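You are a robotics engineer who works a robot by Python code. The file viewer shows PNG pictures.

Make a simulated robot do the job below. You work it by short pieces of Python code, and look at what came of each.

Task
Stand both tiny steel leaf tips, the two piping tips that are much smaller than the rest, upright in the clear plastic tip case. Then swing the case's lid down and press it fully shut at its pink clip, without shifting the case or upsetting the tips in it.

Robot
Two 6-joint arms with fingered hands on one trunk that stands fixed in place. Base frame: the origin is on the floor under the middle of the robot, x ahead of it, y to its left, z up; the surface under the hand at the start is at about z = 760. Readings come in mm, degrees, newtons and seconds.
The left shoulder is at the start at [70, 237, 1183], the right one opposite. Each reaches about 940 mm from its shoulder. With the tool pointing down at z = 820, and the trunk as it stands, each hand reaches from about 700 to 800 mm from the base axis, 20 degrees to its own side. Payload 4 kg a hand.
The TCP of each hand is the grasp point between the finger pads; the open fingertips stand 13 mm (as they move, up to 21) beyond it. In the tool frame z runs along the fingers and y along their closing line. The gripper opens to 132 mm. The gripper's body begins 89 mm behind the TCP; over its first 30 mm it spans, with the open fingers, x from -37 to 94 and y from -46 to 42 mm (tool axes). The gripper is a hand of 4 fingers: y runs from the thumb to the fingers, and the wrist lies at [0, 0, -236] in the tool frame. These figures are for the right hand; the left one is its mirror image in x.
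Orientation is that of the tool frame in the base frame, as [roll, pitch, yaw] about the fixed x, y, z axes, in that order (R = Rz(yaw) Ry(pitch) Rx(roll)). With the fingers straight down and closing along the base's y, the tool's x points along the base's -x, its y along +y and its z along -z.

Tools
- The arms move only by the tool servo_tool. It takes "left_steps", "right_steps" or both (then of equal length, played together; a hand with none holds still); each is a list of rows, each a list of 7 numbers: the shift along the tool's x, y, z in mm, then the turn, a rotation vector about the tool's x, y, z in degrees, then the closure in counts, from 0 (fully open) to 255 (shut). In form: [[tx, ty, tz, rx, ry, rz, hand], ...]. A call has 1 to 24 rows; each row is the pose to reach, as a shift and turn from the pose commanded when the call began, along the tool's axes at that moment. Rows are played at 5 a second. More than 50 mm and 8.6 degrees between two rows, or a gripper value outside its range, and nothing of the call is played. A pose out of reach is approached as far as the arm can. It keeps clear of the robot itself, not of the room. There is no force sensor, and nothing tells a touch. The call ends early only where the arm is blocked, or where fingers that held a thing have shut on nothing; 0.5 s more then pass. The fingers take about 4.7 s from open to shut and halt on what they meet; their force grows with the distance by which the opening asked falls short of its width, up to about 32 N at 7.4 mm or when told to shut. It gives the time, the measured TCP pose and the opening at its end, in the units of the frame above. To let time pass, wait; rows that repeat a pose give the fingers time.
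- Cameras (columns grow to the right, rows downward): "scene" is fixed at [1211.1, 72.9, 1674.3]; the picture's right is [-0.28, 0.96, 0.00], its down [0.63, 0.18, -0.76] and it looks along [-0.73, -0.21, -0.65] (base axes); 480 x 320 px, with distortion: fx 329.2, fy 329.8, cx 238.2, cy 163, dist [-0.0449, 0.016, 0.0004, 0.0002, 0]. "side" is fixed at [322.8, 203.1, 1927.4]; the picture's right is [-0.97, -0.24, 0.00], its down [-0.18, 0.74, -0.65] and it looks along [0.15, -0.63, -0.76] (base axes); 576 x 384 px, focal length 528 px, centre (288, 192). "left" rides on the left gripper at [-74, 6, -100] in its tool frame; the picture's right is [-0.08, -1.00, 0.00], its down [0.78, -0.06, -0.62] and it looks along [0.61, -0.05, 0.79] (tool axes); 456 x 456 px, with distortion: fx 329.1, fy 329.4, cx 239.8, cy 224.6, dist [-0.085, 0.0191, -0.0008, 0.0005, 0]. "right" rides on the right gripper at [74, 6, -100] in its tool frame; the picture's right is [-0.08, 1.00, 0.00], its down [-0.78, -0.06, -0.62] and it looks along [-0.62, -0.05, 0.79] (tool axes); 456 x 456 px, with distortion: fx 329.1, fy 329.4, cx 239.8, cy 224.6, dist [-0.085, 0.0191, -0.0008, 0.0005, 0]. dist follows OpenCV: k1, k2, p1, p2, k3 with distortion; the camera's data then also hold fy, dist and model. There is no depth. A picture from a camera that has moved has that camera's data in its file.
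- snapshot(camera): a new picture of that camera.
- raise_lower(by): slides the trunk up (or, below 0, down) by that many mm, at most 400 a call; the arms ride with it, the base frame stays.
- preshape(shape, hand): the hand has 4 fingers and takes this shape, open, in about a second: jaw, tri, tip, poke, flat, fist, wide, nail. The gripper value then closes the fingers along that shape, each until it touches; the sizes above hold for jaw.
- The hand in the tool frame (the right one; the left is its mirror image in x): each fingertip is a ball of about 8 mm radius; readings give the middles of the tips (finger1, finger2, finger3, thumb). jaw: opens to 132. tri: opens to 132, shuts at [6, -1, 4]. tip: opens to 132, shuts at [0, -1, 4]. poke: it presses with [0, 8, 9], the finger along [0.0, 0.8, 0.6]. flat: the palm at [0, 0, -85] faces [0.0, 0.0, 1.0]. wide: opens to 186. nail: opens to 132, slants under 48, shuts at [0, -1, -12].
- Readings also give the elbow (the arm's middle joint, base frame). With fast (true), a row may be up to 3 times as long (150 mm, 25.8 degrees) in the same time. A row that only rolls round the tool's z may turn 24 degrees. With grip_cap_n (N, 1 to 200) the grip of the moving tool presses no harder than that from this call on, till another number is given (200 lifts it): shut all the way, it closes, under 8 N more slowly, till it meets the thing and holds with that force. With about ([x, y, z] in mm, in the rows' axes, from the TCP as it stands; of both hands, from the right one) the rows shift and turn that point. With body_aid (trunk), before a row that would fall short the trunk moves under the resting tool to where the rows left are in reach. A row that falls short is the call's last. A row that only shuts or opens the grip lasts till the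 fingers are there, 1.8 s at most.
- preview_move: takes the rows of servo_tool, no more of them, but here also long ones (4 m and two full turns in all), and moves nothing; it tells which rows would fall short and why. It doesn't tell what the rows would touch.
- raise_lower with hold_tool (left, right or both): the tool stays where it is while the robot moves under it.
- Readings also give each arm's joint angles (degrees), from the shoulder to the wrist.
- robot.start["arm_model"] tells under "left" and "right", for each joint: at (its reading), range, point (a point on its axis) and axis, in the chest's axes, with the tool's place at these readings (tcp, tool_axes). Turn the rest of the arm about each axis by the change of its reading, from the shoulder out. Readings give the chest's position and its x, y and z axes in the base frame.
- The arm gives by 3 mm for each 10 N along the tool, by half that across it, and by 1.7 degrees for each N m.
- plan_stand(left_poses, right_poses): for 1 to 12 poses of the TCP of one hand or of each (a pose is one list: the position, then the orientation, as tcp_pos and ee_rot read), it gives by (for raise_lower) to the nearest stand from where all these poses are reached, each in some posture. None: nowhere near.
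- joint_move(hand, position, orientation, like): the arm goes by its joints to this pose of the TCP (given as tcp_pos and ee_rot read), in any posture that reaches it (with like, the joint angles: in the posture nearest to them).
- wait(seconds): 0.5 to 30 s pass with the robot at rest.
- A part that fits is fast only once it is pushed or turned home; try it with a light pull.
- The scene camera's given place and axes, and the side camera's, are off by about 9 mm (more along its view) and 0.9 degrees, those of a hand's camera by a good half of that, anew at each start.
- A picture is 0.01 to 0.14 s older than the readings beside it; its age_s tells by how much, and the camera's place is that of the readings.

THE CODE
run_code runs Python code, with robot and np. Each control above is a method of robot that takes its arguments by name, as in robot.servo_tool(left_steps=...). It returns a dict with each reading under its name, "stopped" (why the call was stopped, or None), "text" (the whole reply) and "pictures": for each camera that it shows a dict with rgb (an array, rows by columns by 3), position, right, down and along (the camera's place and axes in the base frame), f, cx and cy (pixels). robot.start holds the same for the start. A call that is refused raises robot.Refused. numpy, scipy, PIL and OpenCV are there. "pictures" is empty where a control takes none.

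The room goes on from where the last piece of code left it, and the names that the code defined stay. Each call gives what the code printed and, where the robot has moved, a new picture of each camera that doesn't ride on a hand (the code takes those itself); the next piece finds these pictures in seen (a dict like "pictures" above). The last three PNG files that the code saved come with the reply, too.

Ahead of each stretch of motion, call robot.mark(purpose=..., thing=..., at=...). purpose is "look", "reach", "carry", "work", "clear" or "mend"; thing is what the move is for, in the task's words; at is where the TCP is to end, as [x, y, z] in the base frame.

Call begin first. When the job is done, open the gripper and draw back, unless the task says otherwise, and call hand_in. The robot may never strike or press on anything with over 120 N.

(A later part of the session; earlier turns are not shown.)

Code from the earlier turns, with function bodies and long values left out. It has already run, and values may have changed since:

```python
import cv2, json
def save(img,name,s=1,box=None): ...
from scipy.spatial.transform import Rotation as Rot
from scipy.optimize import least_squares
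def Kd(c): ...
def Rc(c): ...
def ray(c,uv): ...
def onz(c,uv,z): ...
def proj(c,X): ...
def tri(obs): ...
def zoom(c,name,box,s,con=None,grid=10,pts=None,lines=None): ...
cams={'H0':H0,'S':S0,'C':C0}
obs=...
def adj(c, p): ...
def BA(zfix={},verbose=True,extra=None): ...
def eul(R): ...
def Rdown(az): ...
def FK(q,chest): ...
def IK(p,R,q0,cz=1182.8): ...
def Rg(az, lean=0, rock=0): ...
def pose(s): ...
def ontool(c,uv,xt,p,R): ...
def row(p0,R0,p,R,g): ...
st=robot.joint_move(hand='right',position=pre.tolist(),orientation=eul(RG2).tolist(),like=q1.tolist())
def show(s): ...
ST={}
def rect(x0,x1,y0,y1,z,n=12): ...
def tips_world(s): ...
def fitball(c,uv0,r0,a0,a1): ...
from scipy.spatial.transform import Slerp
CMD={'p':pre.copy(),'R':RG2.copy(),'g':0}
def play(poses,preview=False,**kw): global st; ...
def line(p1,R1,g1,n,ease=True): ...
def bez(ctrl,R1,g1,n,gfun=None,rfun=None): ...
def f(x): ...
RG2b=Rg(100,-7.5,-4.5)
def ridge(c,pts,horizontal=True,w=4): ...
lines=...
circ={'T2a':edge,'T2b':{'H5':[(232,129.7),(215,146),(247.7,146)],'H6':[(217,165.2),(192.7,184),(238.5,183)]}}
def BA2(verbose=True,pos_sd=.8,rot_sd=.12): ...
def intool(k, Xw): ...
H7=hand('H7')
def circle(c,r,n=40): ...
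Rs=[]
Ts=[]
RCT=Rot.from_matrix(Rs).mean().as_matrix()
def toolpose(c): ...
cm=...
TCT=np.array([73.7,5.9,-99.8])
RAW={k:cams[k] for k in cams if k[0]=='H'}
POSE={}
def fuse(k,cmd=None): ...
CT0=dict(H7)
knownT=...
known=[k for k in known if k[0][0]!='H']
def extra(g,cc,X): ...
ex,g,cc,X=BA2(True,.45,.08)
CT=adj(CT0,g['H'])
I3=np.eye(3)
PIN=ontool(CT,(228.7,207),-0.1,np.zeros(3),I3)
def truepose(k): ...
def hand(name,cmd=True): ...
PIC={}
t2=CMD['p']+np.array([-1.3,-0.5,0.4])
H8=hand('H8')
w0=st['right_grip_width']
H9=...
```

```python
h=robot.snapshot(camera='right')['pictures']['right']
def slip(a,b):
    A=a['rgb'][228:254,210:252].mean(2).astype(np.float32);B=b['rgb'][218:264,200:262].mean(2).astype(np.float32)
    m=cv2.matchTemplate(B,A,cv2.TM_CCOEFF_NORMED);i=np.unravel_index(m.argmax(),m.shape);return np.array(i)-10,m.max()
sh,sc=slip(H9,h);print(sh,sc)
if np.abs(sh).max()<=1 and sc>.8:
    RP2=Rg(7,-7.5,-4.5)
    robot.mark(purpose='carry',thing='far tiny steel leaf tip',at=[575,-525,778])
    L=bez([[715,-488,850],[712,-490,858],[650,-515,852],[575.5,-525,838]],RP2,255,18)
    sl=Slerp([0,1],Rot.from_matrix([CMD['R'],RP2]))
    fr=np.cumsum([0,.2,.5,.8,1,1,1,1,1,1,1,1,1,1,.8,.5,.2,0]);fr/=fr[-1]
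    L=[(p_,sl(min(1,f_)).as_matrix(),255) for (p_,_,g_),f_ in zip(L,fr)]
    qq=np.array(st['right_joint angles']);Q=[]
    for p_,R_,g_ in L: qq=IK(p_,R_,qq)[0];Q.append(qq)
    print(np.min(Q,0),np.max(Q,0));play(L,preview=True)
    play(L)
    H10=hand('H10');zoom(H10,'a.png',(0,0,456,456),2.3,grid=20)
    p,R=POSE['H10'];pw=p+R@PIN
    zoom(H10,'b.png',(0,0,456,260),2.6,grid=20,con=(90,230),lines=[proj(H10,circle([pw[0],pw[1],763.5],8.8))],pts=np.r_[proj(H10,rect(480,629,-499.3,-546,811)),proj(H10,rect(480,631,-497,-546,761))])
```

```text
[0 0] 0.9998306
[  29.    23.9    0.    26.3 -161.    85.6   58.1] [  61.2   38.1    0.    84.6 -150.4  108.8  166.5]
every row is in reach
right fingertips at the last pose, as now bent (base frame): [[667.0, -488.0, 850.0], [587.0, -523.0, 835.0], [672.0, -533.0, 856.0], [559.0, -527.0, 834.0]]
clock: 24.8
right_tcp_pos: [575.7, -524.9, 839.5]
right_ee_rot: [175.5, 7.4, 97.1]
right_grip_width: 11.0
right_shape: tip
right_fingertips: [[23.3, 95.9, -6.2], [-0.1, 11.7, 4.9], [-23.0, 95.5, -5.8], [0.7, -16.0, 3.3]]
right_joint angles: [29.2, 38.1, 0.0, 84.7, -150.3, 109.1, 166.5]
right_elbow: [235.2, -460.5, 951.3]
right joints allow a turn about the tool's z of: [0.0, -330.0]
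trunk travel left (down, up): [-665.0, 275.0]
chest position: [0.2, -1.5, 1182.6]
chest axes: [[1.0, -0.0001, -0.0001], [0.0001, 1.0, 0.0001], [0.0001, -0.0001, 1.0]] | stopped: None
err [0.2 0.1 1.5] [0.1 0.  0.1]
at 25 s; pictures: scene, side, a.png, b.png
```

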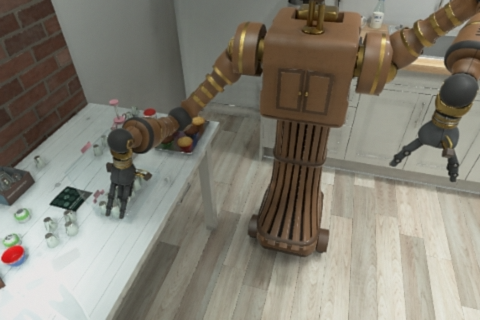

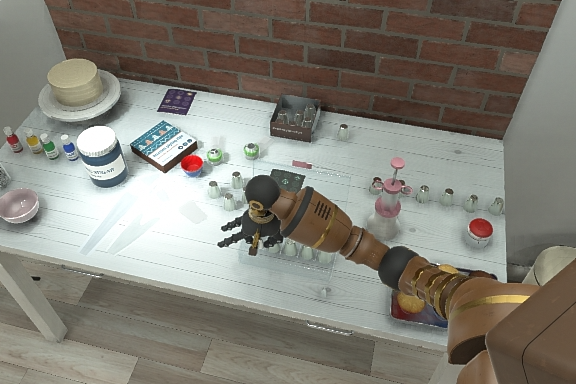

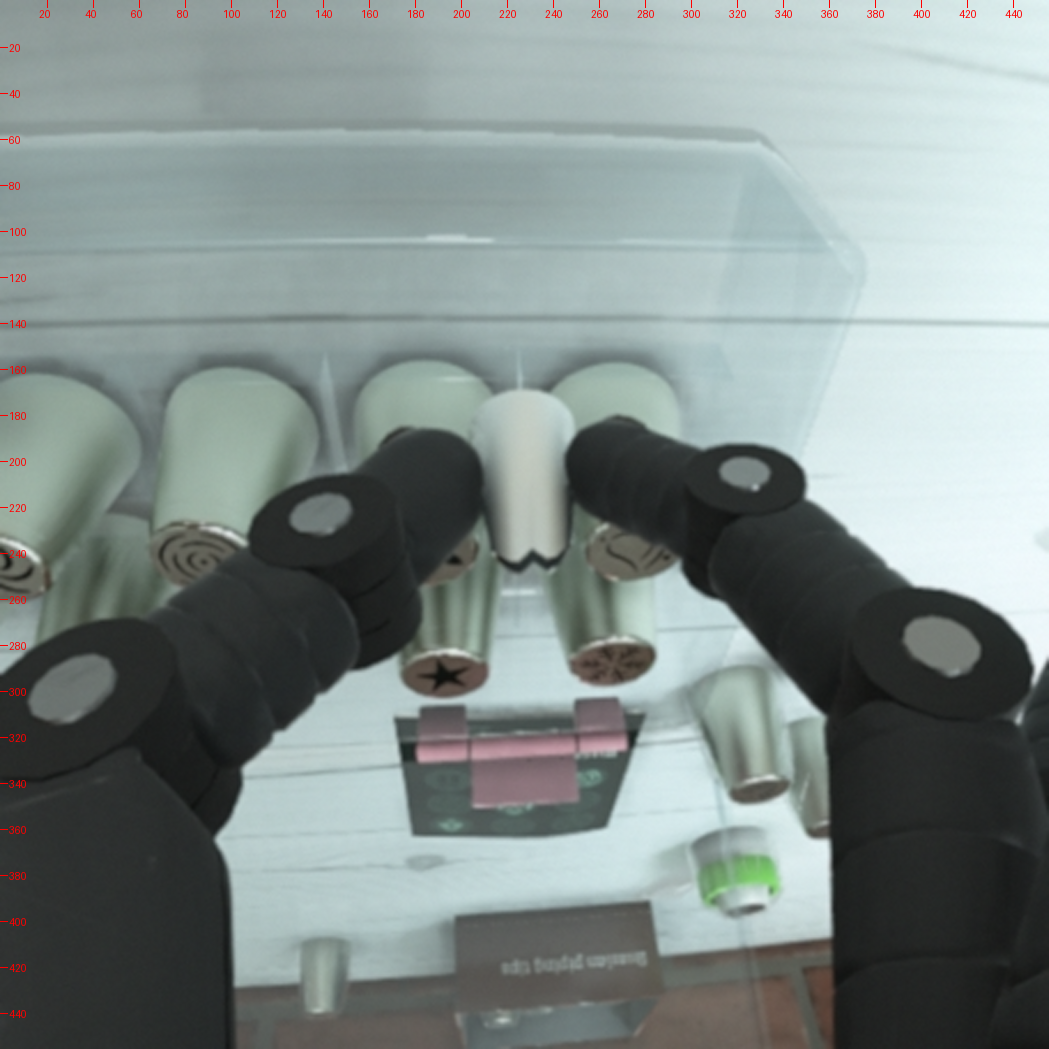

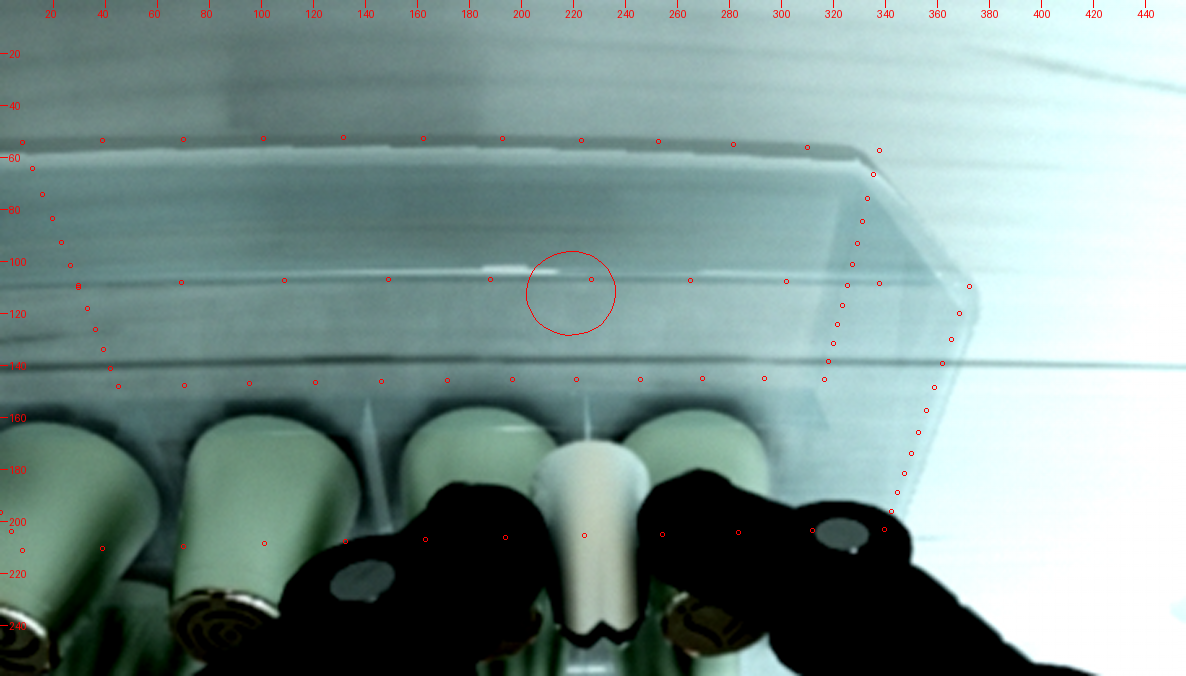

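```python
print(POSE['H10'][0],slip(H9,H10))
play(line([575,-525.5,777.4],RP2,255,9))
H11=hand('H11');zoom(H11,'a.png',(0,0,456,456),2.3,grid=20,pts=np.r_[proj(H11,rect(520,629,-499.3,-546,811)),proj(H11,rect(520,631,-497,-546,761))]);print(POSE['H11'][0],slip(H10,H11))
zoom(H11,'b.png',(130,130,330,280),5,grid=10)
```

```text
[ 575.4 -524.6  838.7] (array([0, 0]), np.float32(0.53072447))
clock: 27.0
right_tcp_pos: [575.2, -523.5, 779.8]
right_ee_rot: [175.6, 7.5, 97.1]
right_grip_width: 11.1
right_shape: tip
right_fingertips: [[23.3, 95.9, -6.2], [-0.5, 12.9, 4.7], [-23.0, 95.5, -5.8], [-0.3, -16.2, 4.0]]
right_joint angles: [25.5, 35.7, 0.0, 80.7, -152.8, 101.8, 165.3]
right_elbow: [227.5, -445.8, 932.8]
right joints allow a turn about the tool's z of: [0.0, -330.0]
trunk travel left (down, up): [-665.0, 275.0]
chest position: [-1.9, -1.1, 1182.8]
chest axes: [[1.0, -0.0001, 0.0006], [0.0001, 1.0, -0.0006], [-0.0006, 0.0006, 1.0]] | stopped: None
err [0.2 2.  2.4] [-0.   0.1  0.1]
[ 574.7 -524.5  779.1] (array([1, 1]), np.float32(0.849313))
at 27 s; pictures: scene, side, a.png, b.png
```

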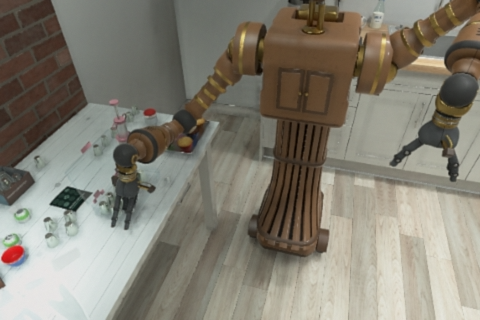

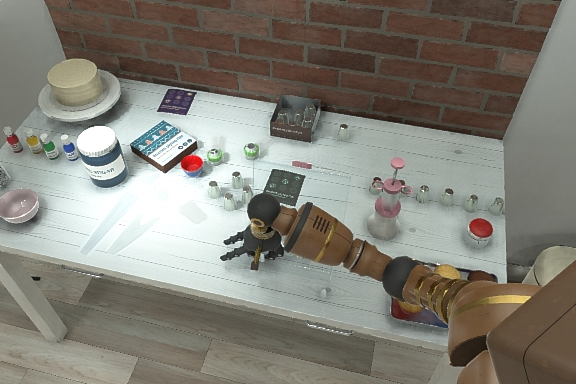

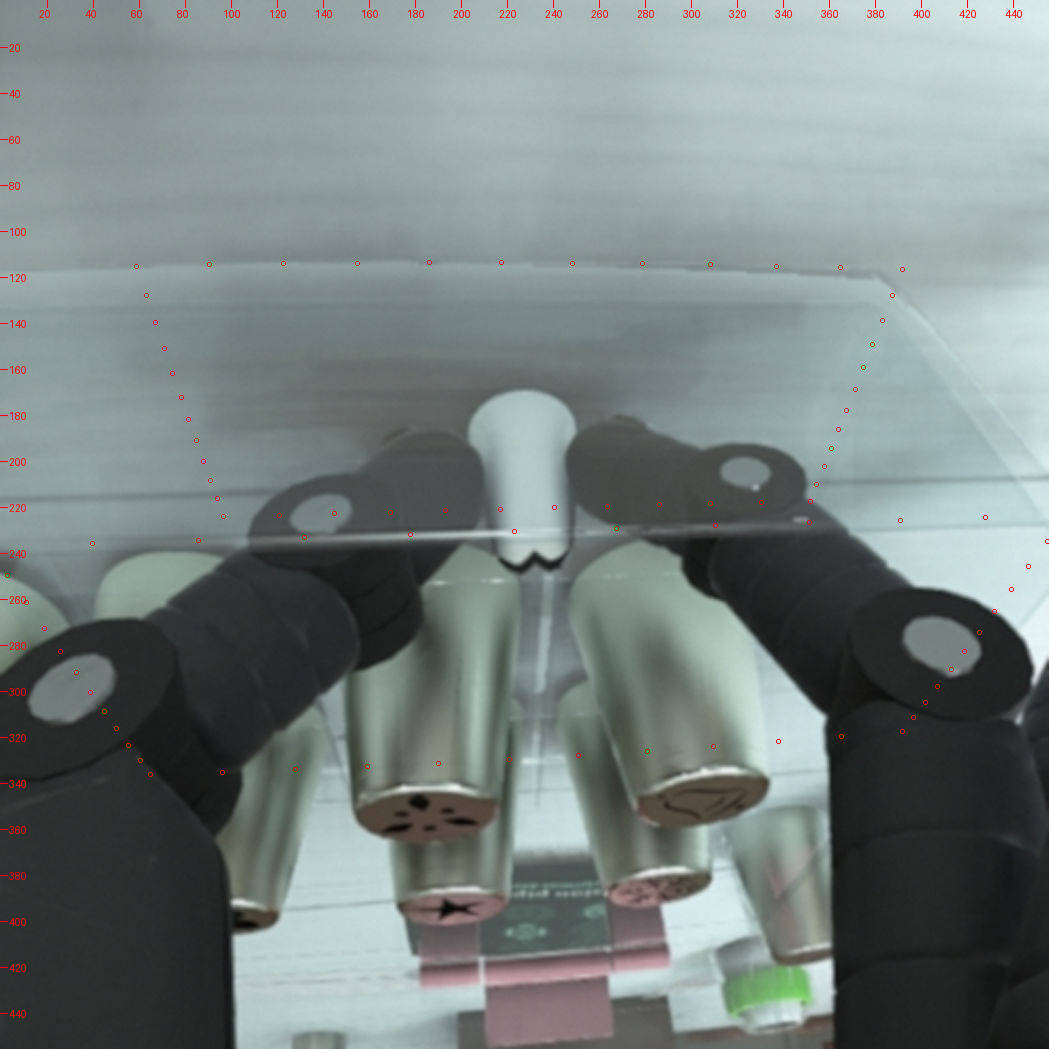

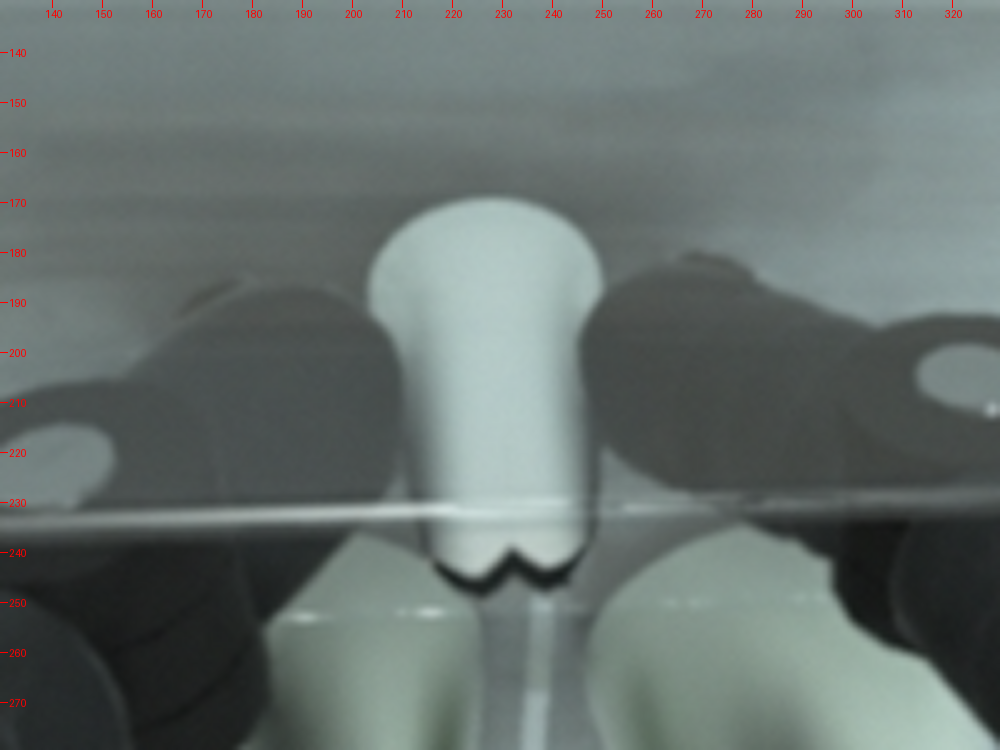

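```python
robot.mark(purpose='clear',thing='far tiny steel leaf tip',at=[575,-525,835])
b=np.array([575,-525,779.0])
play([(b+[0,-.3,-.6],RP2,222),(b,RP2,212),(b+[0,0,.5],RP2,208),(b+[0,0,3],RP2,208),(b+[0,0,10],RP2,208),(b+[0,0,22],RP2,208),(b+[0,0,38],RP2,208),(b+[0,0,51],RP2,208),(b+[0,0,56],RP2,208)])
H12=hand('H12');zoom(H12,'a.png',(0,0,456,456),2.3,grid=20,pts=np.r_[proj(H12,rect(520,629,-499.3,-546,811)),proj(H12,rect(520,631,-497,-546,761))])
for k,a,b_ in (('S',(322,289),(323.2,287.3)),('H0',(201.3,100),(202.8,96.3))):
    d=onz(cc[k],a,788)-onz(cc[k],b_,788);print(k,d,np.degrees(np.arctan2(d[1],d[0])))
print(X['T1top'],onz(cc['S'],(323,295),761.5),onz(cc['H0'],(203.5,91),761.5))
qE=np.array([-10,55,0,95,-120,78,155.])
for cz in (1330,1360,1390):
    for p_,az,ln in [([397,-463,870],35,4),([397,-463,776],20,4),([397,-463,776],50,4),([397,-463,840],50,4),([448,-523,840],12,4),([448,-523,779],12,4)]:
        q,er,el=IK(np.array(p_,float),Rg(az,ln,-4.5),qE,cz);print(cz,p_,az,q,round(er,1),el)
```

```text
clock: 29.7
right_tcp_pos: [574.2, -523.7, 837.8]
right_ee_rot: [175.5, 7.4, 97.1]
right_grip_width: 23.6
right_shape: tip
right_fingertips: [[22.8, 100.3, -11.6], [-0.4, 20.0, 4.4], [-23.9, 100.5, -10.4], [0.2, -22.4, 4.6]]
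right_joint angles: [29.1, 38.0, 0.0, 84.7, -150.4, 108.9, 166.5]
right_elbow: [237.7, -456.1, 948.4]
right joints allow a turn about the tool's z of: [0.0, -330.0]
trunk travel left (down, up): [-665.0, 275.0]
chest position: [0.2, 0.1, 1182.3]
chest axes: [[1.0, -0.0001, -0.0003], [0.0001, 1.0, 0.0001], [0.0003, -0.0001, 1.0]] | stopped: None
err [-0.8  1.3  2.8] [0.1 0.  0.1]
S [1.9 5.4 0. ] 70.38397516408752
H0 [ 4.8 -2.8  0. ] -29.977221018906892
[ 399.6 -468.5  777.8] [ 395.7 -459.1  761.5] [ 395.7 -463.8  761.5]
1330 [397, -463, 870] 35 [ -14.3   60.9    0.   107.3 -116.4   81.7  159.7] 0.0 [  57.6 -550.  1153.9]
1330 [397, -463, 776] 20 [ -11.9   45.1    0.    96.6 -130.6   79.5  164.1] 0.0 [  48.5 -490.6 1076.3]
1330 [397, -463, 776] 50 [  -9.2   43.7    0.    94.4 -130.7   83.9  132.6] 0.0 [  59.7 -484.3 1069.4]
1330 [397, -463, 840] 50 [ -11.3   53.5    0.   102.9 -121.9   85.6  140.1] 0.0 [  59.  -524.7 1114.9]
1330 [448, -523, 840] 12 [  -2.3   51.8    0.    90.  -123.3   84.2  167.8] 0.0 [  92.7 -518.5 1107.7]
1330 [448, -523, 779] 12 [  -0.3   44.2    0.    81.7 -130.2   80.7  161.6] 0.0 [ 100.1 -486.8 1073.4]
1360 [397, -463, 870] 35 [ -13.    54.8    0.   104.  -121.4   82.7  156. ] 0.0 [  54.1 -529.7 1152.2]
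1360 [397, -463, 776] 20 [ -10.6   41.     0.    91.9 -133.9   77.9  160.4] 0.0 [  51.3 -471.8 1088.6]
1360 [397, -463, 776] 50 [  -8.    39.9    0.    89.7 -134.    82.   129.1] 0.0 [  63.1 -466.5 1083.6]
1360 [397, -463, 840] 50 [ -10.4   48.6    0.    99.2 -126.3   85.2  136.6] 0.0 [  58.2 -505.4 1121.4]
1360 [448, -523, 840] 12 [  -1.4   48.     0.    86.2 -126.9   82.7  164.8] 0.0 [  95.5 -502.9 1119.6]
1360 [448, -523, 779] 12 [   1.1   40.9    0.    76.7 -133.    78.3  158.4] 0.0 [ 106.5 -471.6 1090.2]
1390 [397, -463, 870] 35 [ -11.9   49.6    0.   100.2 -125.9   82.6  152.3] 0.0 [  52.9 -509.8 1156.7]
1390 [397, -463, 776] 20 [  -9.    37.3    0.    86.7 -136.7   75.8  156.9] 0.0 [  56.4 -454.1 1104. ]
1390 [397, -463, 776] 50 [  -6.5   36.5    0.    84.5 -136.9   79.6  125.7] 0.0 [  68.7 -449.7 1100.3]
1390 [397, -463, 840] 50 [  -9.4   44.2    0.    95.  -130.2   84.1  133. ] 0.0 [  59.4 -486.7 1131.8]
1390 [448, -523, 840] 12 [  -0.4   44.4    0.    81.8 -130.1   80.8  161.7] 0.0 [  99.9 -487.3 1133.9]
1390 [448, -523, 779] 12 [   2.8   37.9    0.    71.1 -135.5   75.5  155.1] 0.0 [ 115.2 -456.8 1109.3]
at 30 s; pictures: scene, side, a.png
```

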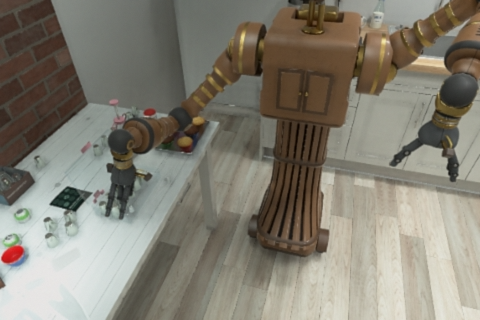

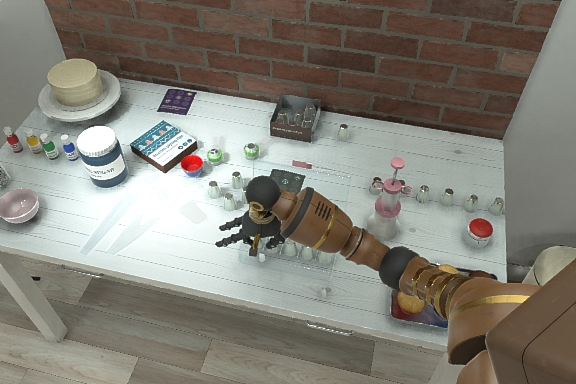

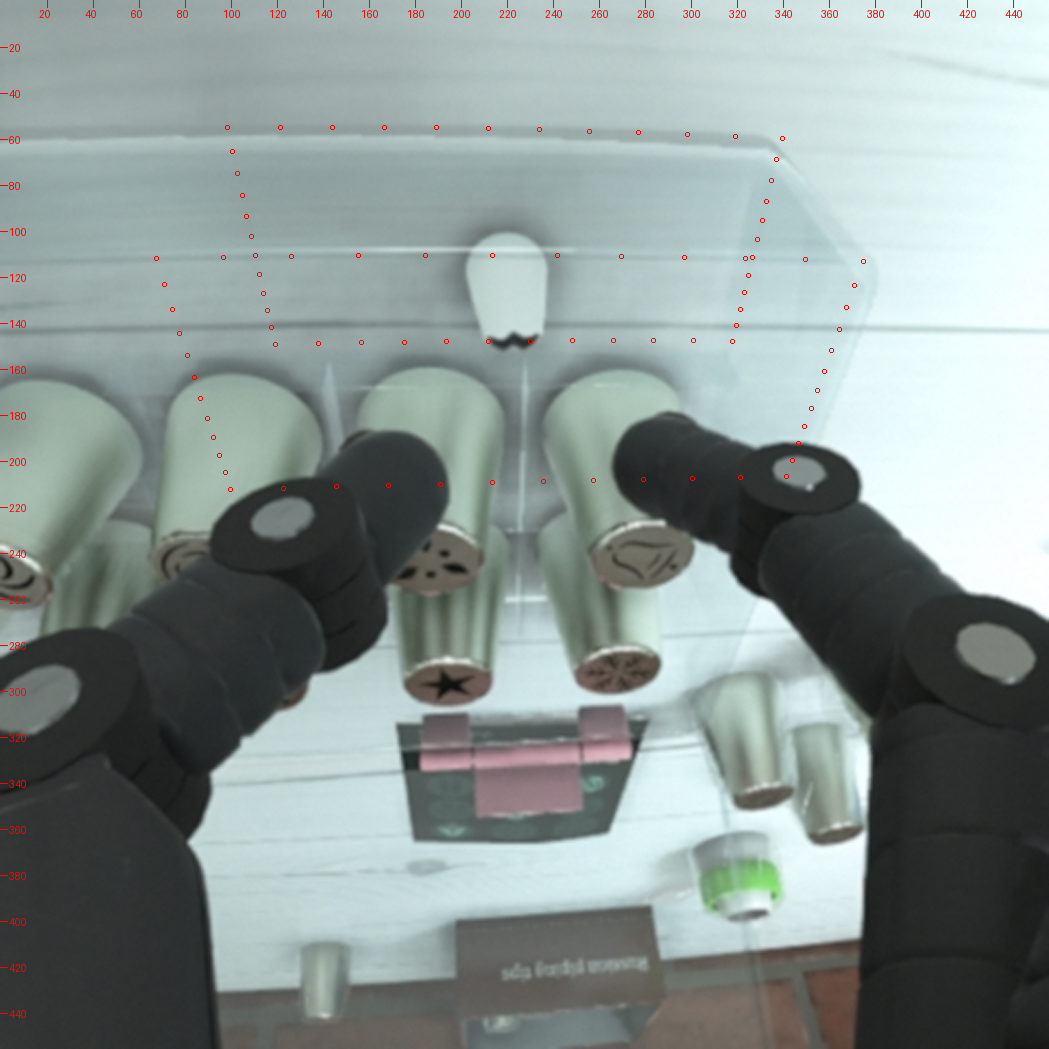

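```python
robot.mark(purpose='reach',thing='near tiny steel leaf tip',at=[397,-463,776])
st=robot.raise_lower(by=170);show(st)
CMD['p']=CMD['p']+[0,0,170]
H13=hand('H13');zoom(H13,'a.png',(0,0,456,456),2.3,grid=20)
RG1=Rg(25,4,-4.5)
L=bez([[500,-490,930],[420,-468,880],[400,-466,835]],RG1,198,13)
qq=np.array(st['right_joint angles']);Q=[]
for p_,R_,g_ in L: qq=IK(p_,R_,qq,1352.8)[0];Q.append(qq)
print(np.min(Q,0),np.max(Q,0));play(L,preview=True)
if np.max(Q,0)[6]<170 and np.max(Q,0)[1]<80 and np.linalg.norm(pose(st)[0]-CMD['p'])<8:
    play(L);H14=hand('H14');zoom(H14,'b.png',(0,0,456,456),2.3,grid=20)
```

```text
clock: 32.4
right_tcp_pos: [574.8, -524.2, 1006.5]
right_ee_rot: [175.6, 7.4, 97.1]
right_grip_width: 23.6
right_shape: tip
right_fingertips: [[23.0, 102.6, -11.1], [-0.4, 20.0, 4.4], [-22.9, 101.7, -11.2], [0.2, -22.4, 4.6]]
right_joint angles: [28.9, 38.0, 0.0, 84.8, -150.4, 108.9, 166.6]
right_elbow: [235.9, -456.8, 1119.4]
trunk travel left (down, up): [-835.0, 105.0]
chest position: [-0.4, -0.5, 1351.6]
chest axes: [[1.0, -0.0001, -0.0007], [0.0001, 1.0, -0.0001], [0.0007, 0.0001, 1.0]] | stopped: None
[ -12.3   38.6    0.    85.7 -149.1   81.4  162.6] [  27.1   51.4    0.   101.9 -125.6  107.9  169.6]
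every row is in reach
right fingertips at the last pose, as now bent (base frame): [[482.0, -402.0, 858.0], [418.0, -456.0, 834.0], [501.0, -444.0, 854.0], [380.0, -473.0, 832.0]]
clock: 35.4
right_tcp_pos: [399.4, -463.8, 835.8]
right_ee_rot: [175.5, -4.3, 115.0]
right_grip_width: 27.4
right_shape: tip
right_fingertips: [[23.0, 102.6, -11.1], [0.2, 22.6, 5.6], [-22.9, 101.7, -11.2], [0.4, -23.6, 4.1]]
right_joint angles: [-12.3, 50.7, 0.0, 100.8, -125.2, 81.5, 162.8]
right_elbow: [53.2, -512.7, 1124.1]
right joints allow a turn about the tool's z of: [10.0, -330.0]
trunk travel left (down, up): [-835.0, 105.0]
chest position: [0.6, -0.1, 1352.9]
chest axes: [[1.0, -0.0001, -0.0002], [0.0001, 1.0, 0.0], [0.0002, 0.0, 1.0]] | stopped: None
err [-0.6  2.2  0.8] [ 0.3  0.1 -0. ]
at 35 s; pictures: scene, side, a.png, b.png
```

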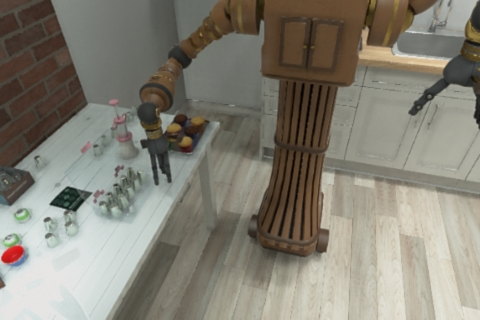

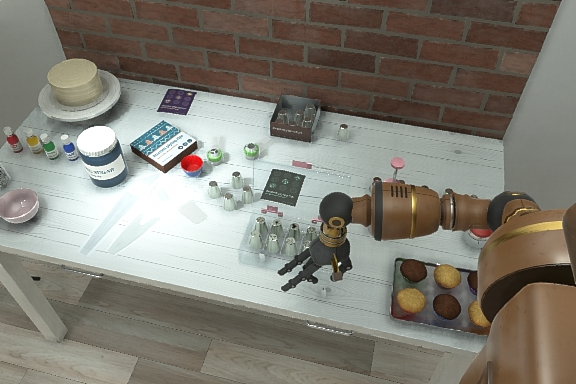

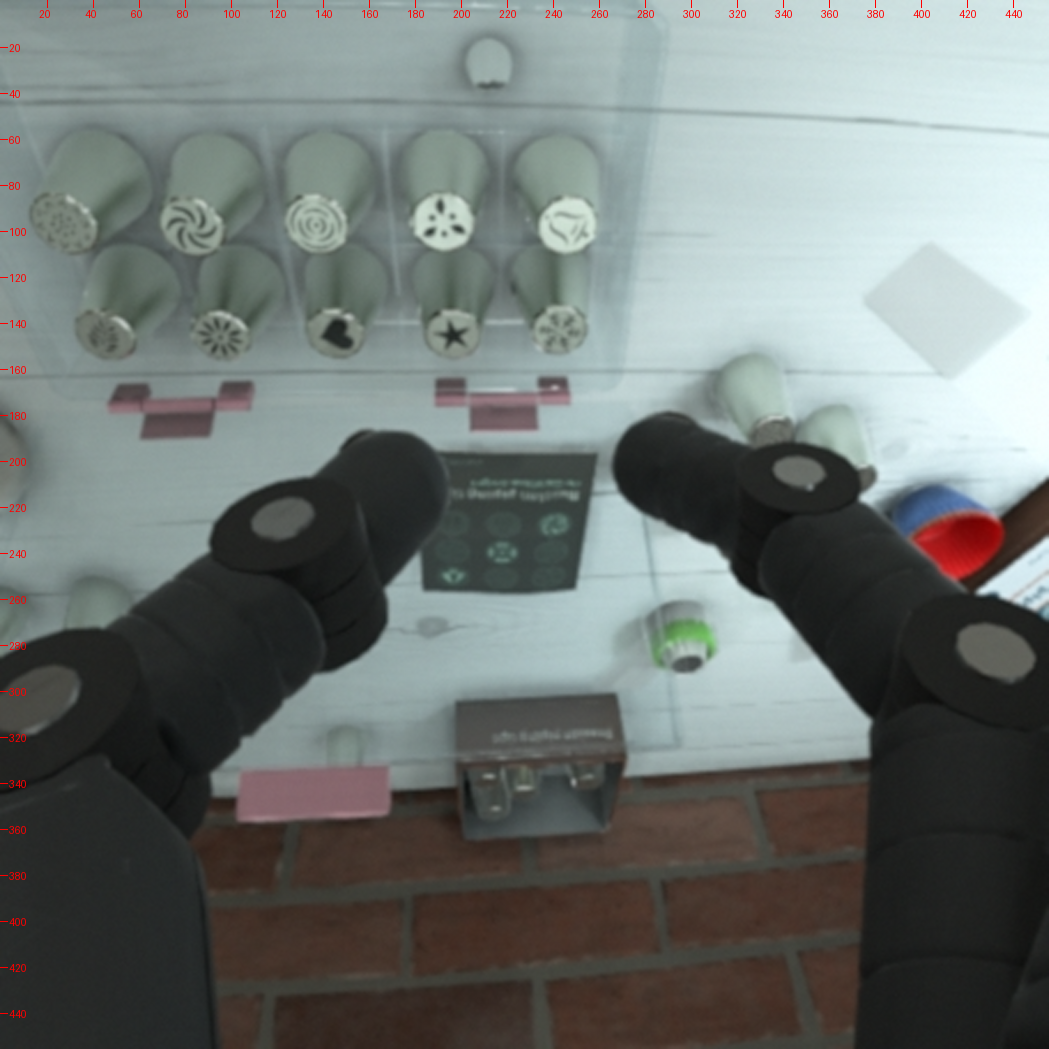

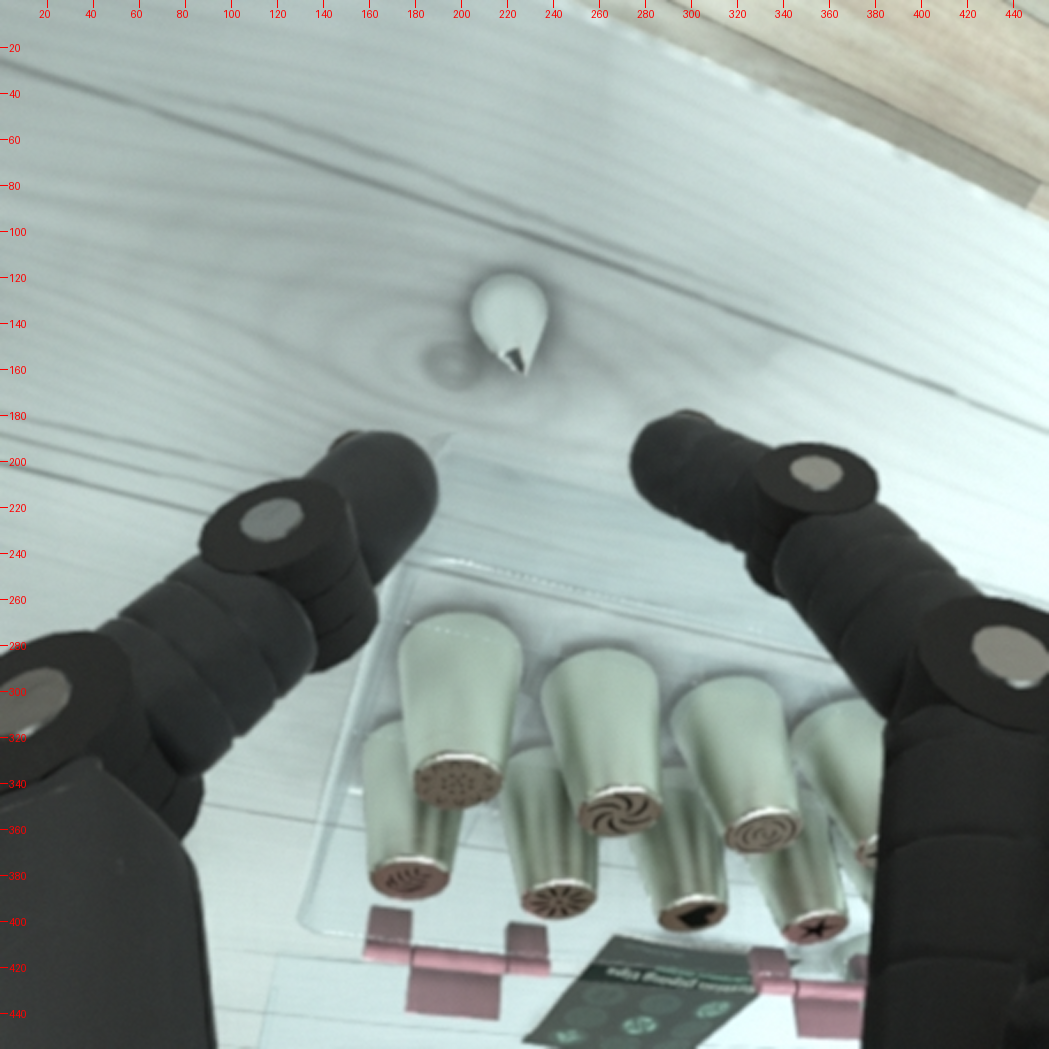

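```python
for k in ('H10','H13','H14'): cams[k]=PIC[k]
for n,uv in {'F1':(27,96),'F2':(82.7,97),'F3':(136.7,96.3),'F4':(192,95.5),'F5':(246,97),'B1':(45.5,144.5),'B2':(95,145),'B3':(145,144),'B4':(196.3,144),'B5':(242,142.3),'card2':(259.3,196.5),'card3':(183,256),'card4':(249.7,255.3)}.items(): obs[n]['H13']=uv
for n,uv in {'F1':(198.5,339),'F2':(269,352.5),'F3':(331,361),'B1':(177.5,381.3),'B2':(242,390.7),'B3':(300.3,397),'B4':(353.7,403),'knot':(196,158),'card1':(266.5,406),'card3':(226.5,452)}.items(): obs[n]['H14']=uv
for n,uv in {'B4':(192.3,292),'B5':(265.5,287.3),'card1':(170.7,311.3),'card2':(280,309.7),'card3':(179,362),'card4':(263.3,358.5),'L1':(330,342.3)}.items(): obs[n]['H10']=uv
obs.pop('T1top')
circ['T1']={'H14':[(221.5,118),(204.2,134.5),(237.2,134.5)]}
lines['A']['H13']=ridge(H13,[(60,43.3),(160,43.5),(260,46.3),(400,53.5)]);lines['A']['H10']=ridge(H10,[(60,139),(200,137.5),(420,140)])
lines['B']['H14']=ridge(H14,[(40,39),(120,64.5),(280,120.5),(400,165.5)])
ex,g,cc,X=BA2(True,.5,.08)
CT=adj(CT0,g['H']);PIN=ontool(CT,(228.7,207),-0.1,np.zeros(3),I3);print('cam in tool',CT['position'],'PIN',PIN)
for n in ['F1','F2','F3','F4','F5','B1','K1','K4','knot']:print(n,X[n],{k:np.round(proj(cc[k],X[n])[0]-uv,1).tolist() for k,uv in obs[n].items()})
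zoom(H14,'a.png',(190,105,255,175),14,con=(50,230))
zoom(seen['side'],'b.png',(308,278,338,304),25)
print(truepose('H14')[0],CMD['p'])
```

```text
cost 45.3 ex [760.46, 8.83, -542.26, -5.15, -447.12, -4.71, 716.71, -482.22, 716.11, -487.14, 397.34, -462.91]
{'H': [2.7, -0.85, 11.26, 0.55, -0.14, -0.32], 'S': [-0.06, -2.84, -3.81, -0.02, 0.1, 0.22], 'C': [3.07, 1.51, -2.03, 0.47, 0.65, -0.26]}
H0 [ 0.  0. -0.] [0.01, -0.01, -0.0]
H1 [-0.1 -0.3 -0.1] [0.0, 0.0, -0.02]
H2 [-0.4 -0.2 -0. ] [-0.0, 0.06, -0.02]
H3 [-0.3  0.2 -0.2] [-0.01, 0.01, 0.0]
H4 [ 0. -0. -0.] [-0.0, 0.0, 0.0]
H5 [0.3 0.1 0.4] [0.03, -0.04, 0.01]
H6 [-0.1  0.2 -0.3] [-0.03, -0.02, 0.01]
H7 [-0.1  0.1 -0.1] [-0.0, -0.01, -0.0]
H10 [ 0.4 -0.1 -0. ] [0.03, -0.02, -0.02]
H13 [-0.3  0.   0. ] [-0.03, 0.03, 0.02]
H14 [0.2 0.  0.2] [0.03, -0.02, 0.02]
cam in tool [ 67.2   8.1 -90.4] PIN [-0.1 -0.9  4.5]
F1 [ 416.7 -568.7  808.1] {'H0': [0.4, -0.1], 'S': [0.1, 0.2], 'C': [0.2, -0.1], 'H13': [0.3, 0.2], 'H14': [-0.1, 0.2]}
F2 [ 463.1 -570.4  808.3] {'H0': [0.2, 0.0], 'S': [-0.2, -0.2], 'H13': [-0.2, 0.1], 'H14': [-0.1, -0.2]}
F3 [ 508.9 -570.5  808. ] {'H0': [0.3, -0.2], 'S': [-0.1, -0.0], 'H13': [-0.0, 0.2], 'H14': [0.0, -0.0]}
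F4 [ 556.1 -569.9  807.8] {'H0': [-0.1, 0.1], 'S': [-0.2, 0.2], 'H13': [-0.2, 0.1]}
F5 [ 603.4 -570.8  807.5] {'H0': [-0.3, -0.2], 'S': [-0.4, -0.1], 'H1': [-0.1, -0.1], 'H13': [-0.1, -0.0]}
B1 [ 415.9 -616.6  807.9] {'H0': [-0.1, -0.3], 'S': [-0.0, 0.1], 'C': [0.1, -0.1], 'H13': [-0.1, 0.3], 'H14': [0.3, -0.0]}
K1 [ 416.  -648.5  808.2] {'H0': [0.2, 0.2], 'S': [0.2, -0.1], 'C': [-0.0, 0.1]}
K4 [ 602.5 -647.8  809.4] {'H0': [0.2, -0.1], 'S': [0.0, -0.0], 'C': [-0.2, -0.1], 'H1': [0.0, -0.1]}
knot [ 388.4 -479.8  760.4] {'H0': [0.5, 1.0], 'S': [-0.1, -0.0], 'H14': [-0.5, 0.0]}
[ 399.6 -465.   835.4] [ 400. -466.  835.]
at 35 s; pictures: a.png, b.png
```

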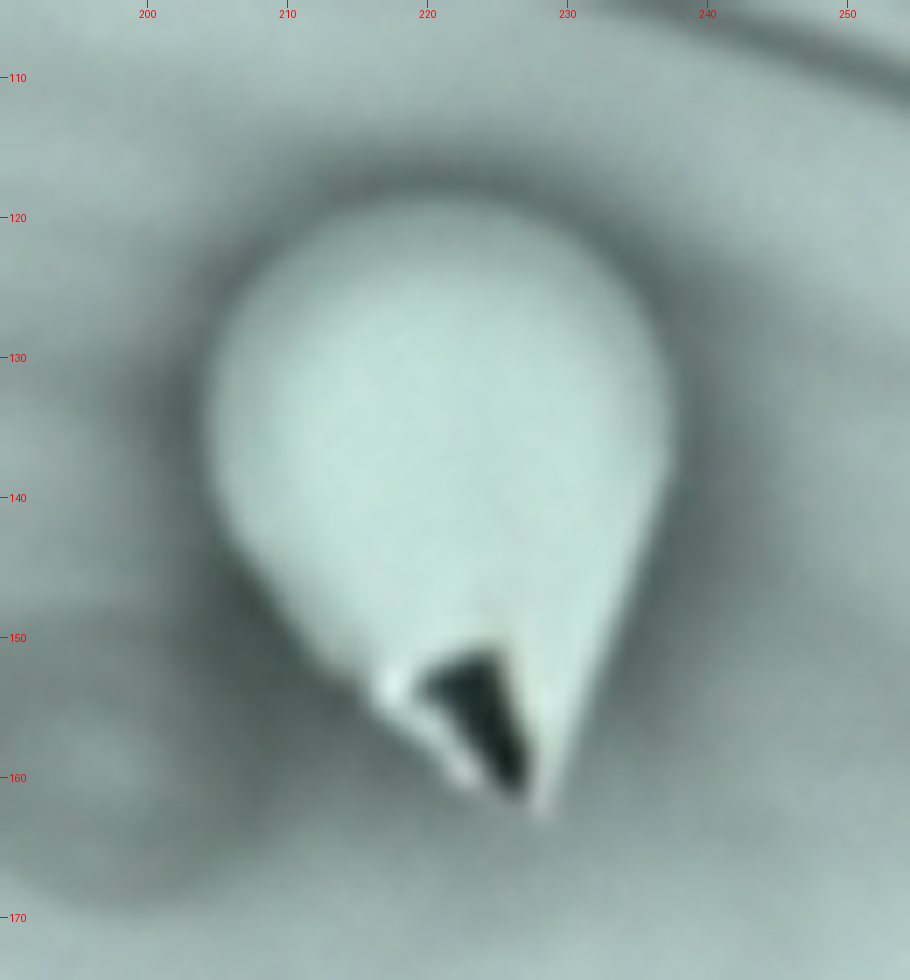

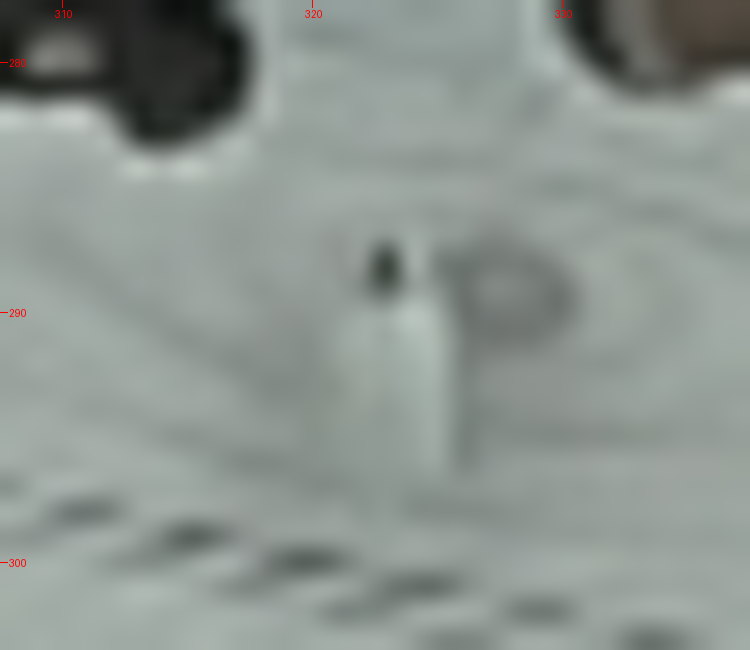

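```python
T1=np.array([ex[10],ex[11],ex[0]])
print([proj(cc['H14'],T1+[0,0,h_])[0] for h_ in (0,20,26,30,33)])
for a,b_ in (((217,154),(228,162)),((219.5,153.5),(227,161))):
    d=onz(cc['H14'],a,790)-onz(cc['H14'],b_,790);print(d,np.degrees(np.arctan2(d[1],d[0])))
RG1=Rg(165,-3,-4.5)
top=T1+[0,0,42]-RG1@PIN-[0,1,0.3]
sl=Slerp([0,1],Rot.from_matrix([CMD['R'],RG1]))
fr=np.cumsum([.5,.9]+[1]*15+[.8,.4,0]);fr/=fr[-1];n=len(fr)
L=[]
for i,f_ in enumerate(fr):
    t=(i+1)/n;zf=np.interp(t,[0,.7,.8,.9,.95,1],[0,.25,.45,.8,.93,1])
    pp=CMD['p']+(top-CMD['p'])*np.array([f_,f_,zf]);L.append((pp,sl(min(1,f_)).as_matrix(),200))
qq=np.array(st['right_joint angles']);Q=[]
for p_,R_,g_ in L: qq=IK(p_,R_,qq,1352.8)[0];Q.append(qq)
print(np.min(Q,0),np.max(Q,0),top);play(L,preview=True)
play(L);H15=hand('H15');zoom(H15,'a.png',(0,0,456,456),2.3,grid=20)
zoom(H15,'b.png',(180,105,280,215),9,con=(40,240),lines=[proj(H15,circle(T1,8.83))],pts=proj(H15,[T1+[0,0,30]]))
```

```text
[array([220.7, 134.6]), array([221.9, 148.3]), array([222.2, 153.1]), array([222.5, 156.4]), array([222.7, 159. ])]
[-6.   2.1  0. ] 160.44875277206654
[-4.4  2.4  0. ] 151.54136368171308
[ -12.2   42.1    0.    94.3 -133.9   81.5   17.6] [  -6.5   50.3    0.   100.2 -124.8   90.3  158.4] [ 396.7 -464.1  806.7]
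every row is in reach
right fingertips at the last pose, as now bent (base frame): [[293.0, -459.0, 827.0], [374.0, -456.0, 805.0], [305.0, -415.0, 829.0], [419.0, -468.0, 803.0]]
clock: 39.7
right_tcp_pos: [396.8, -461.3, 807.8]
right_ee_rot: [175.2, 2.9, -105.0]
right_grip_width: 26.7
right_shape: tip
right_fingertips: [[23.0, 102.6, -11.1], [0.5, 22.8, 6.1], [-22.9, 101.7, -11.2], [0.4, -23.6, 4.1]]
right_joint angles: [-6.4, 41.9, 0.0, 94.8, -134.0, 90.8, 18.0]
right_elbow: [69.9, -474.5, 1084.2]
right joints allow a turn about the tool's z of: [150.0, -190.0]
trunk travel left (down, up): [-835.0, 105.0]
chest position: [0.8, -0.1, 1352.9]
chest axes: [[1.0, -0.0001, -0.0004], [0.0001, 1.0, 0.0], [0.0004, 0.0, 1.0]] | stopped: None
err [0.1 2.8 1.1] [-0.   0.3  0. ]
at 40 s; pictures: scene, side, a.png, b.png
```

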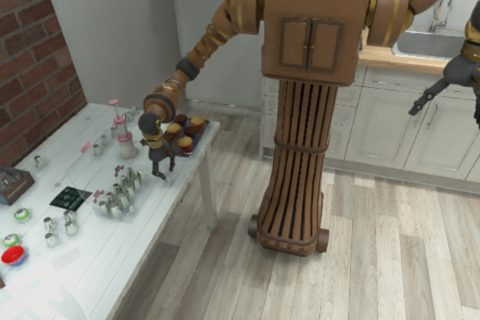

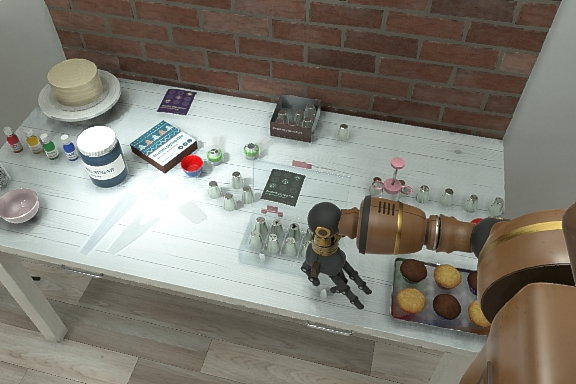

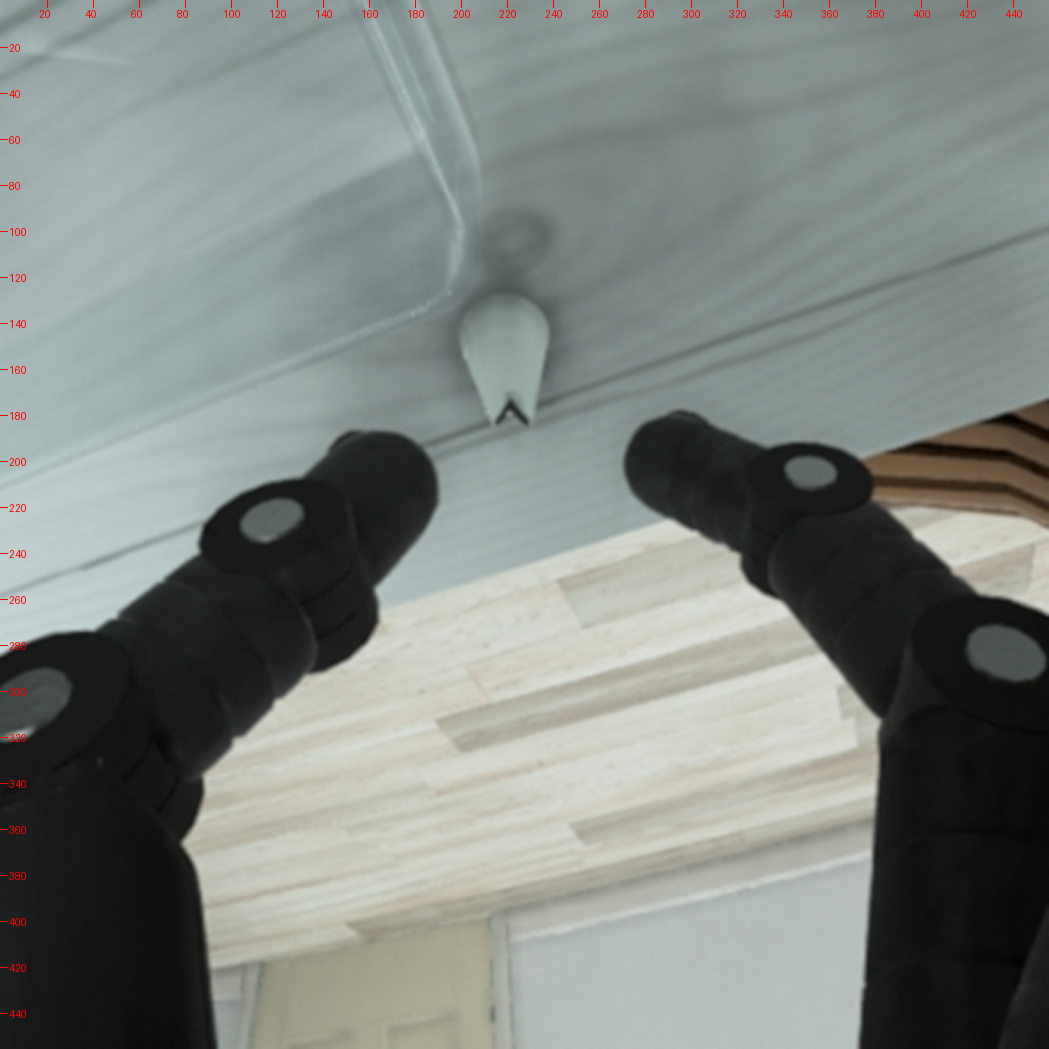

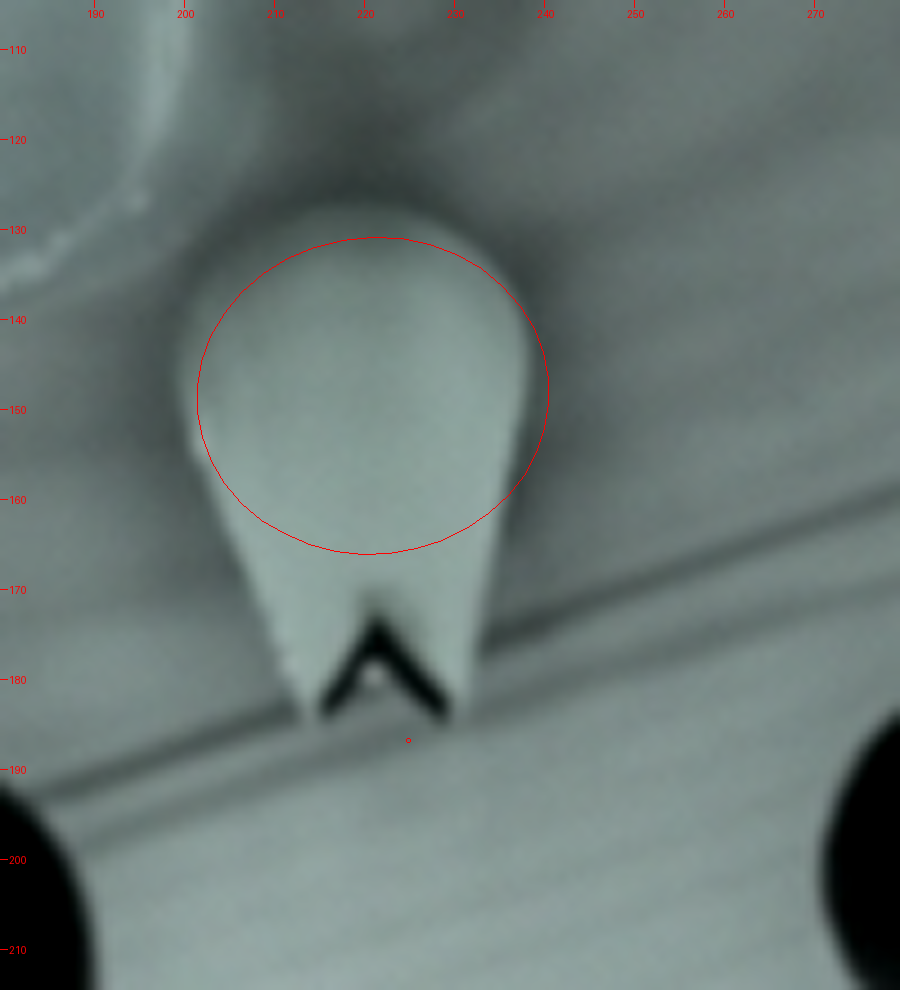

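```python
fuse('H15',CMD['p']+[0,1.5,.7]);fuse('H14',np.array([400,-466,835])+[0,1.5,.7])
circ['T1']['H15']=[(219.5,127),(199.3,145),(238.3,144.5)]
obs['knot']['H15']=(224.5,102.5);obs['T1a']={'H14':(228.2,162.8),'H15':(213.7,185)}
lines['B']['H15']=ridge(H15,[(20,249),(70,232.5),(195,189),(260,166),(340,137.7),(420,110.5)])
ex,g,cc,X=BA2(True,.5,.08)
CT=adj(CT0,g['H']);PIN=ontool(CT,(228.3,207),-0.1,np.zeros(3),I3);print('cam in tool',CT['position'],'PIN',PIN)
T1=np.array([ex[10],ex[11],ex[0]]);print(T1,X['T1a'])
p,R=truepose('H15');print(p,p+R@PIN)
# where the first tip sat in the good grasp
p8,R8=POSE['H8'];c8=adj(PIC['H8'],g['H'])
def basefit(c,E,zt,r=8.83):
    Q=np.array([onz(c,uv,zt+(1 if i else 0))[:2] for i,uv in enumerate(E)])
    return least_squares(lambda x:np.linalg.norm(Q-x,axis=1)-r,Q[1:].mean(0)).x
b8=basefit(c8,[(228,168.2),(203,187),(250.5,186.5)],ex[0]);print('good grasp: tip minus pinch in tool',R8.T@(np.r_[b8,(p8+R8@PIN)[2]]-p8)-PIN,'height',(p8+R8@PIN)[2]-ex[0])
d=T1+[0,0,11.2]-(p+R@PIN);print(d)
play(bez([CMD['p']+d*[1,1,.3],CMD['p']+d],RG1,200,6))
H16=hand('H16')
p,R=POSE['H16'];pw=p+R@PIN
zoom(H16,'a.png',(130,130,330,280),6,grid=10,lines=[proj(H16,circle(pw-[0,0,11.2],8.83))],pts=proj(H16,[pw,pw+[0,0,19.5]]))
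```

```text
cost 48.8 ex [760.21, 8.82, -542.46, -4.49, -447.31, -4.36, 716.77, -482.41, 716.3, -487.29, 397.59, -463.3]
{'H': [2.74, -0.65, 11.61, 0.52, -0.13, -0.28], 'S': [-0.21, -3.19, -3.33, -0.01, 0.1, 0.27], 'C': [3.35, 1.26, -2.09, 0.47, 0.67, -0.22]}
H0 [ 0.  -0.1  0. ] [0.01, 0.01, 0.0]
H1 [-0.1 -0.3 -0.1] [0.0, -0.0, -0.02]
H2 [-0.4 -0.1 -0. ] [-0.01, 0.06, -0.02]
H3 [-0.3  0.3 -0.2] [-0.02, 0.01, 0.0]
H4 [0. 0. 0.] [0.0, -0.0, -0.0]
H5 [0.4 0.2 0.4] [0.03, -0.04, -0.0]
H6 [-0.2 -0.  -0.4] [-0.04, -0.01, 0.02]
H7 [-0.2 -0.1 -0.2] [-0.01, 0.0, -0.0]
H10 [ 0.4 -0.   0. ] [0.02, -0.02, -0.02]
H13 [-0.2  0.   0. ] [-0.03, 0.02, 0.02]
H14 [ 0.3 -0.4  0.2] [0.04, -0.0, 0.02]
H15 [-0.1  0.5  0.2] [0.03, -0.02, 0.0]
cam in tool [ 66.9   8.1 -90.3] PIN [-0.1 -1.   4.2]
[ 397.6 -463.3  760.2] [ 400.6 -464.7  792. ]
[ 396.1 -461.5  807.6] [ 396.9 -461.4  803.3]
good grasp: tip minus pinch in tool [-0.7  0.1  0.1] height 11.877885220497433
[  0.7  -1.9 -31.9]
clock: 41.2
right_tcp_pos: [398.0, -463.3, 776.9]
right_ee_rot: [175.3, 2.9, -105.1]
right_grip_width: 26.7
right_shape: tip
right_fingertips: [[23.0, 102.6, -11.1], [0.5, 22.8, 6.1], [-22.9, 101.7, -11.2], [0.4, -23.6, 4.1]]
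right_joint angles: [-5.3, 38.4, 0.0, 89.7, -137.5, 88.2, 14.5]
right_elbow: [74.9, -458.0, 1067.3]
right joints allow a turn about the tool's z of: [150.0, -180.0]
trunk travel left (down, up): [-835.0, 105.0]
chest position: [0.6, 0.0, 1353.0]
chest axes: [[1.0, -0.0001, -0.0002], [0.0001, 1.0, -0.0001], [0.0002, 0.0001, 1.0]] | stopped: None
err [0.6 2.7 2.1] [-0.   0.2 -0.1]
at 41 s; pictures: scene, side, a.png
```

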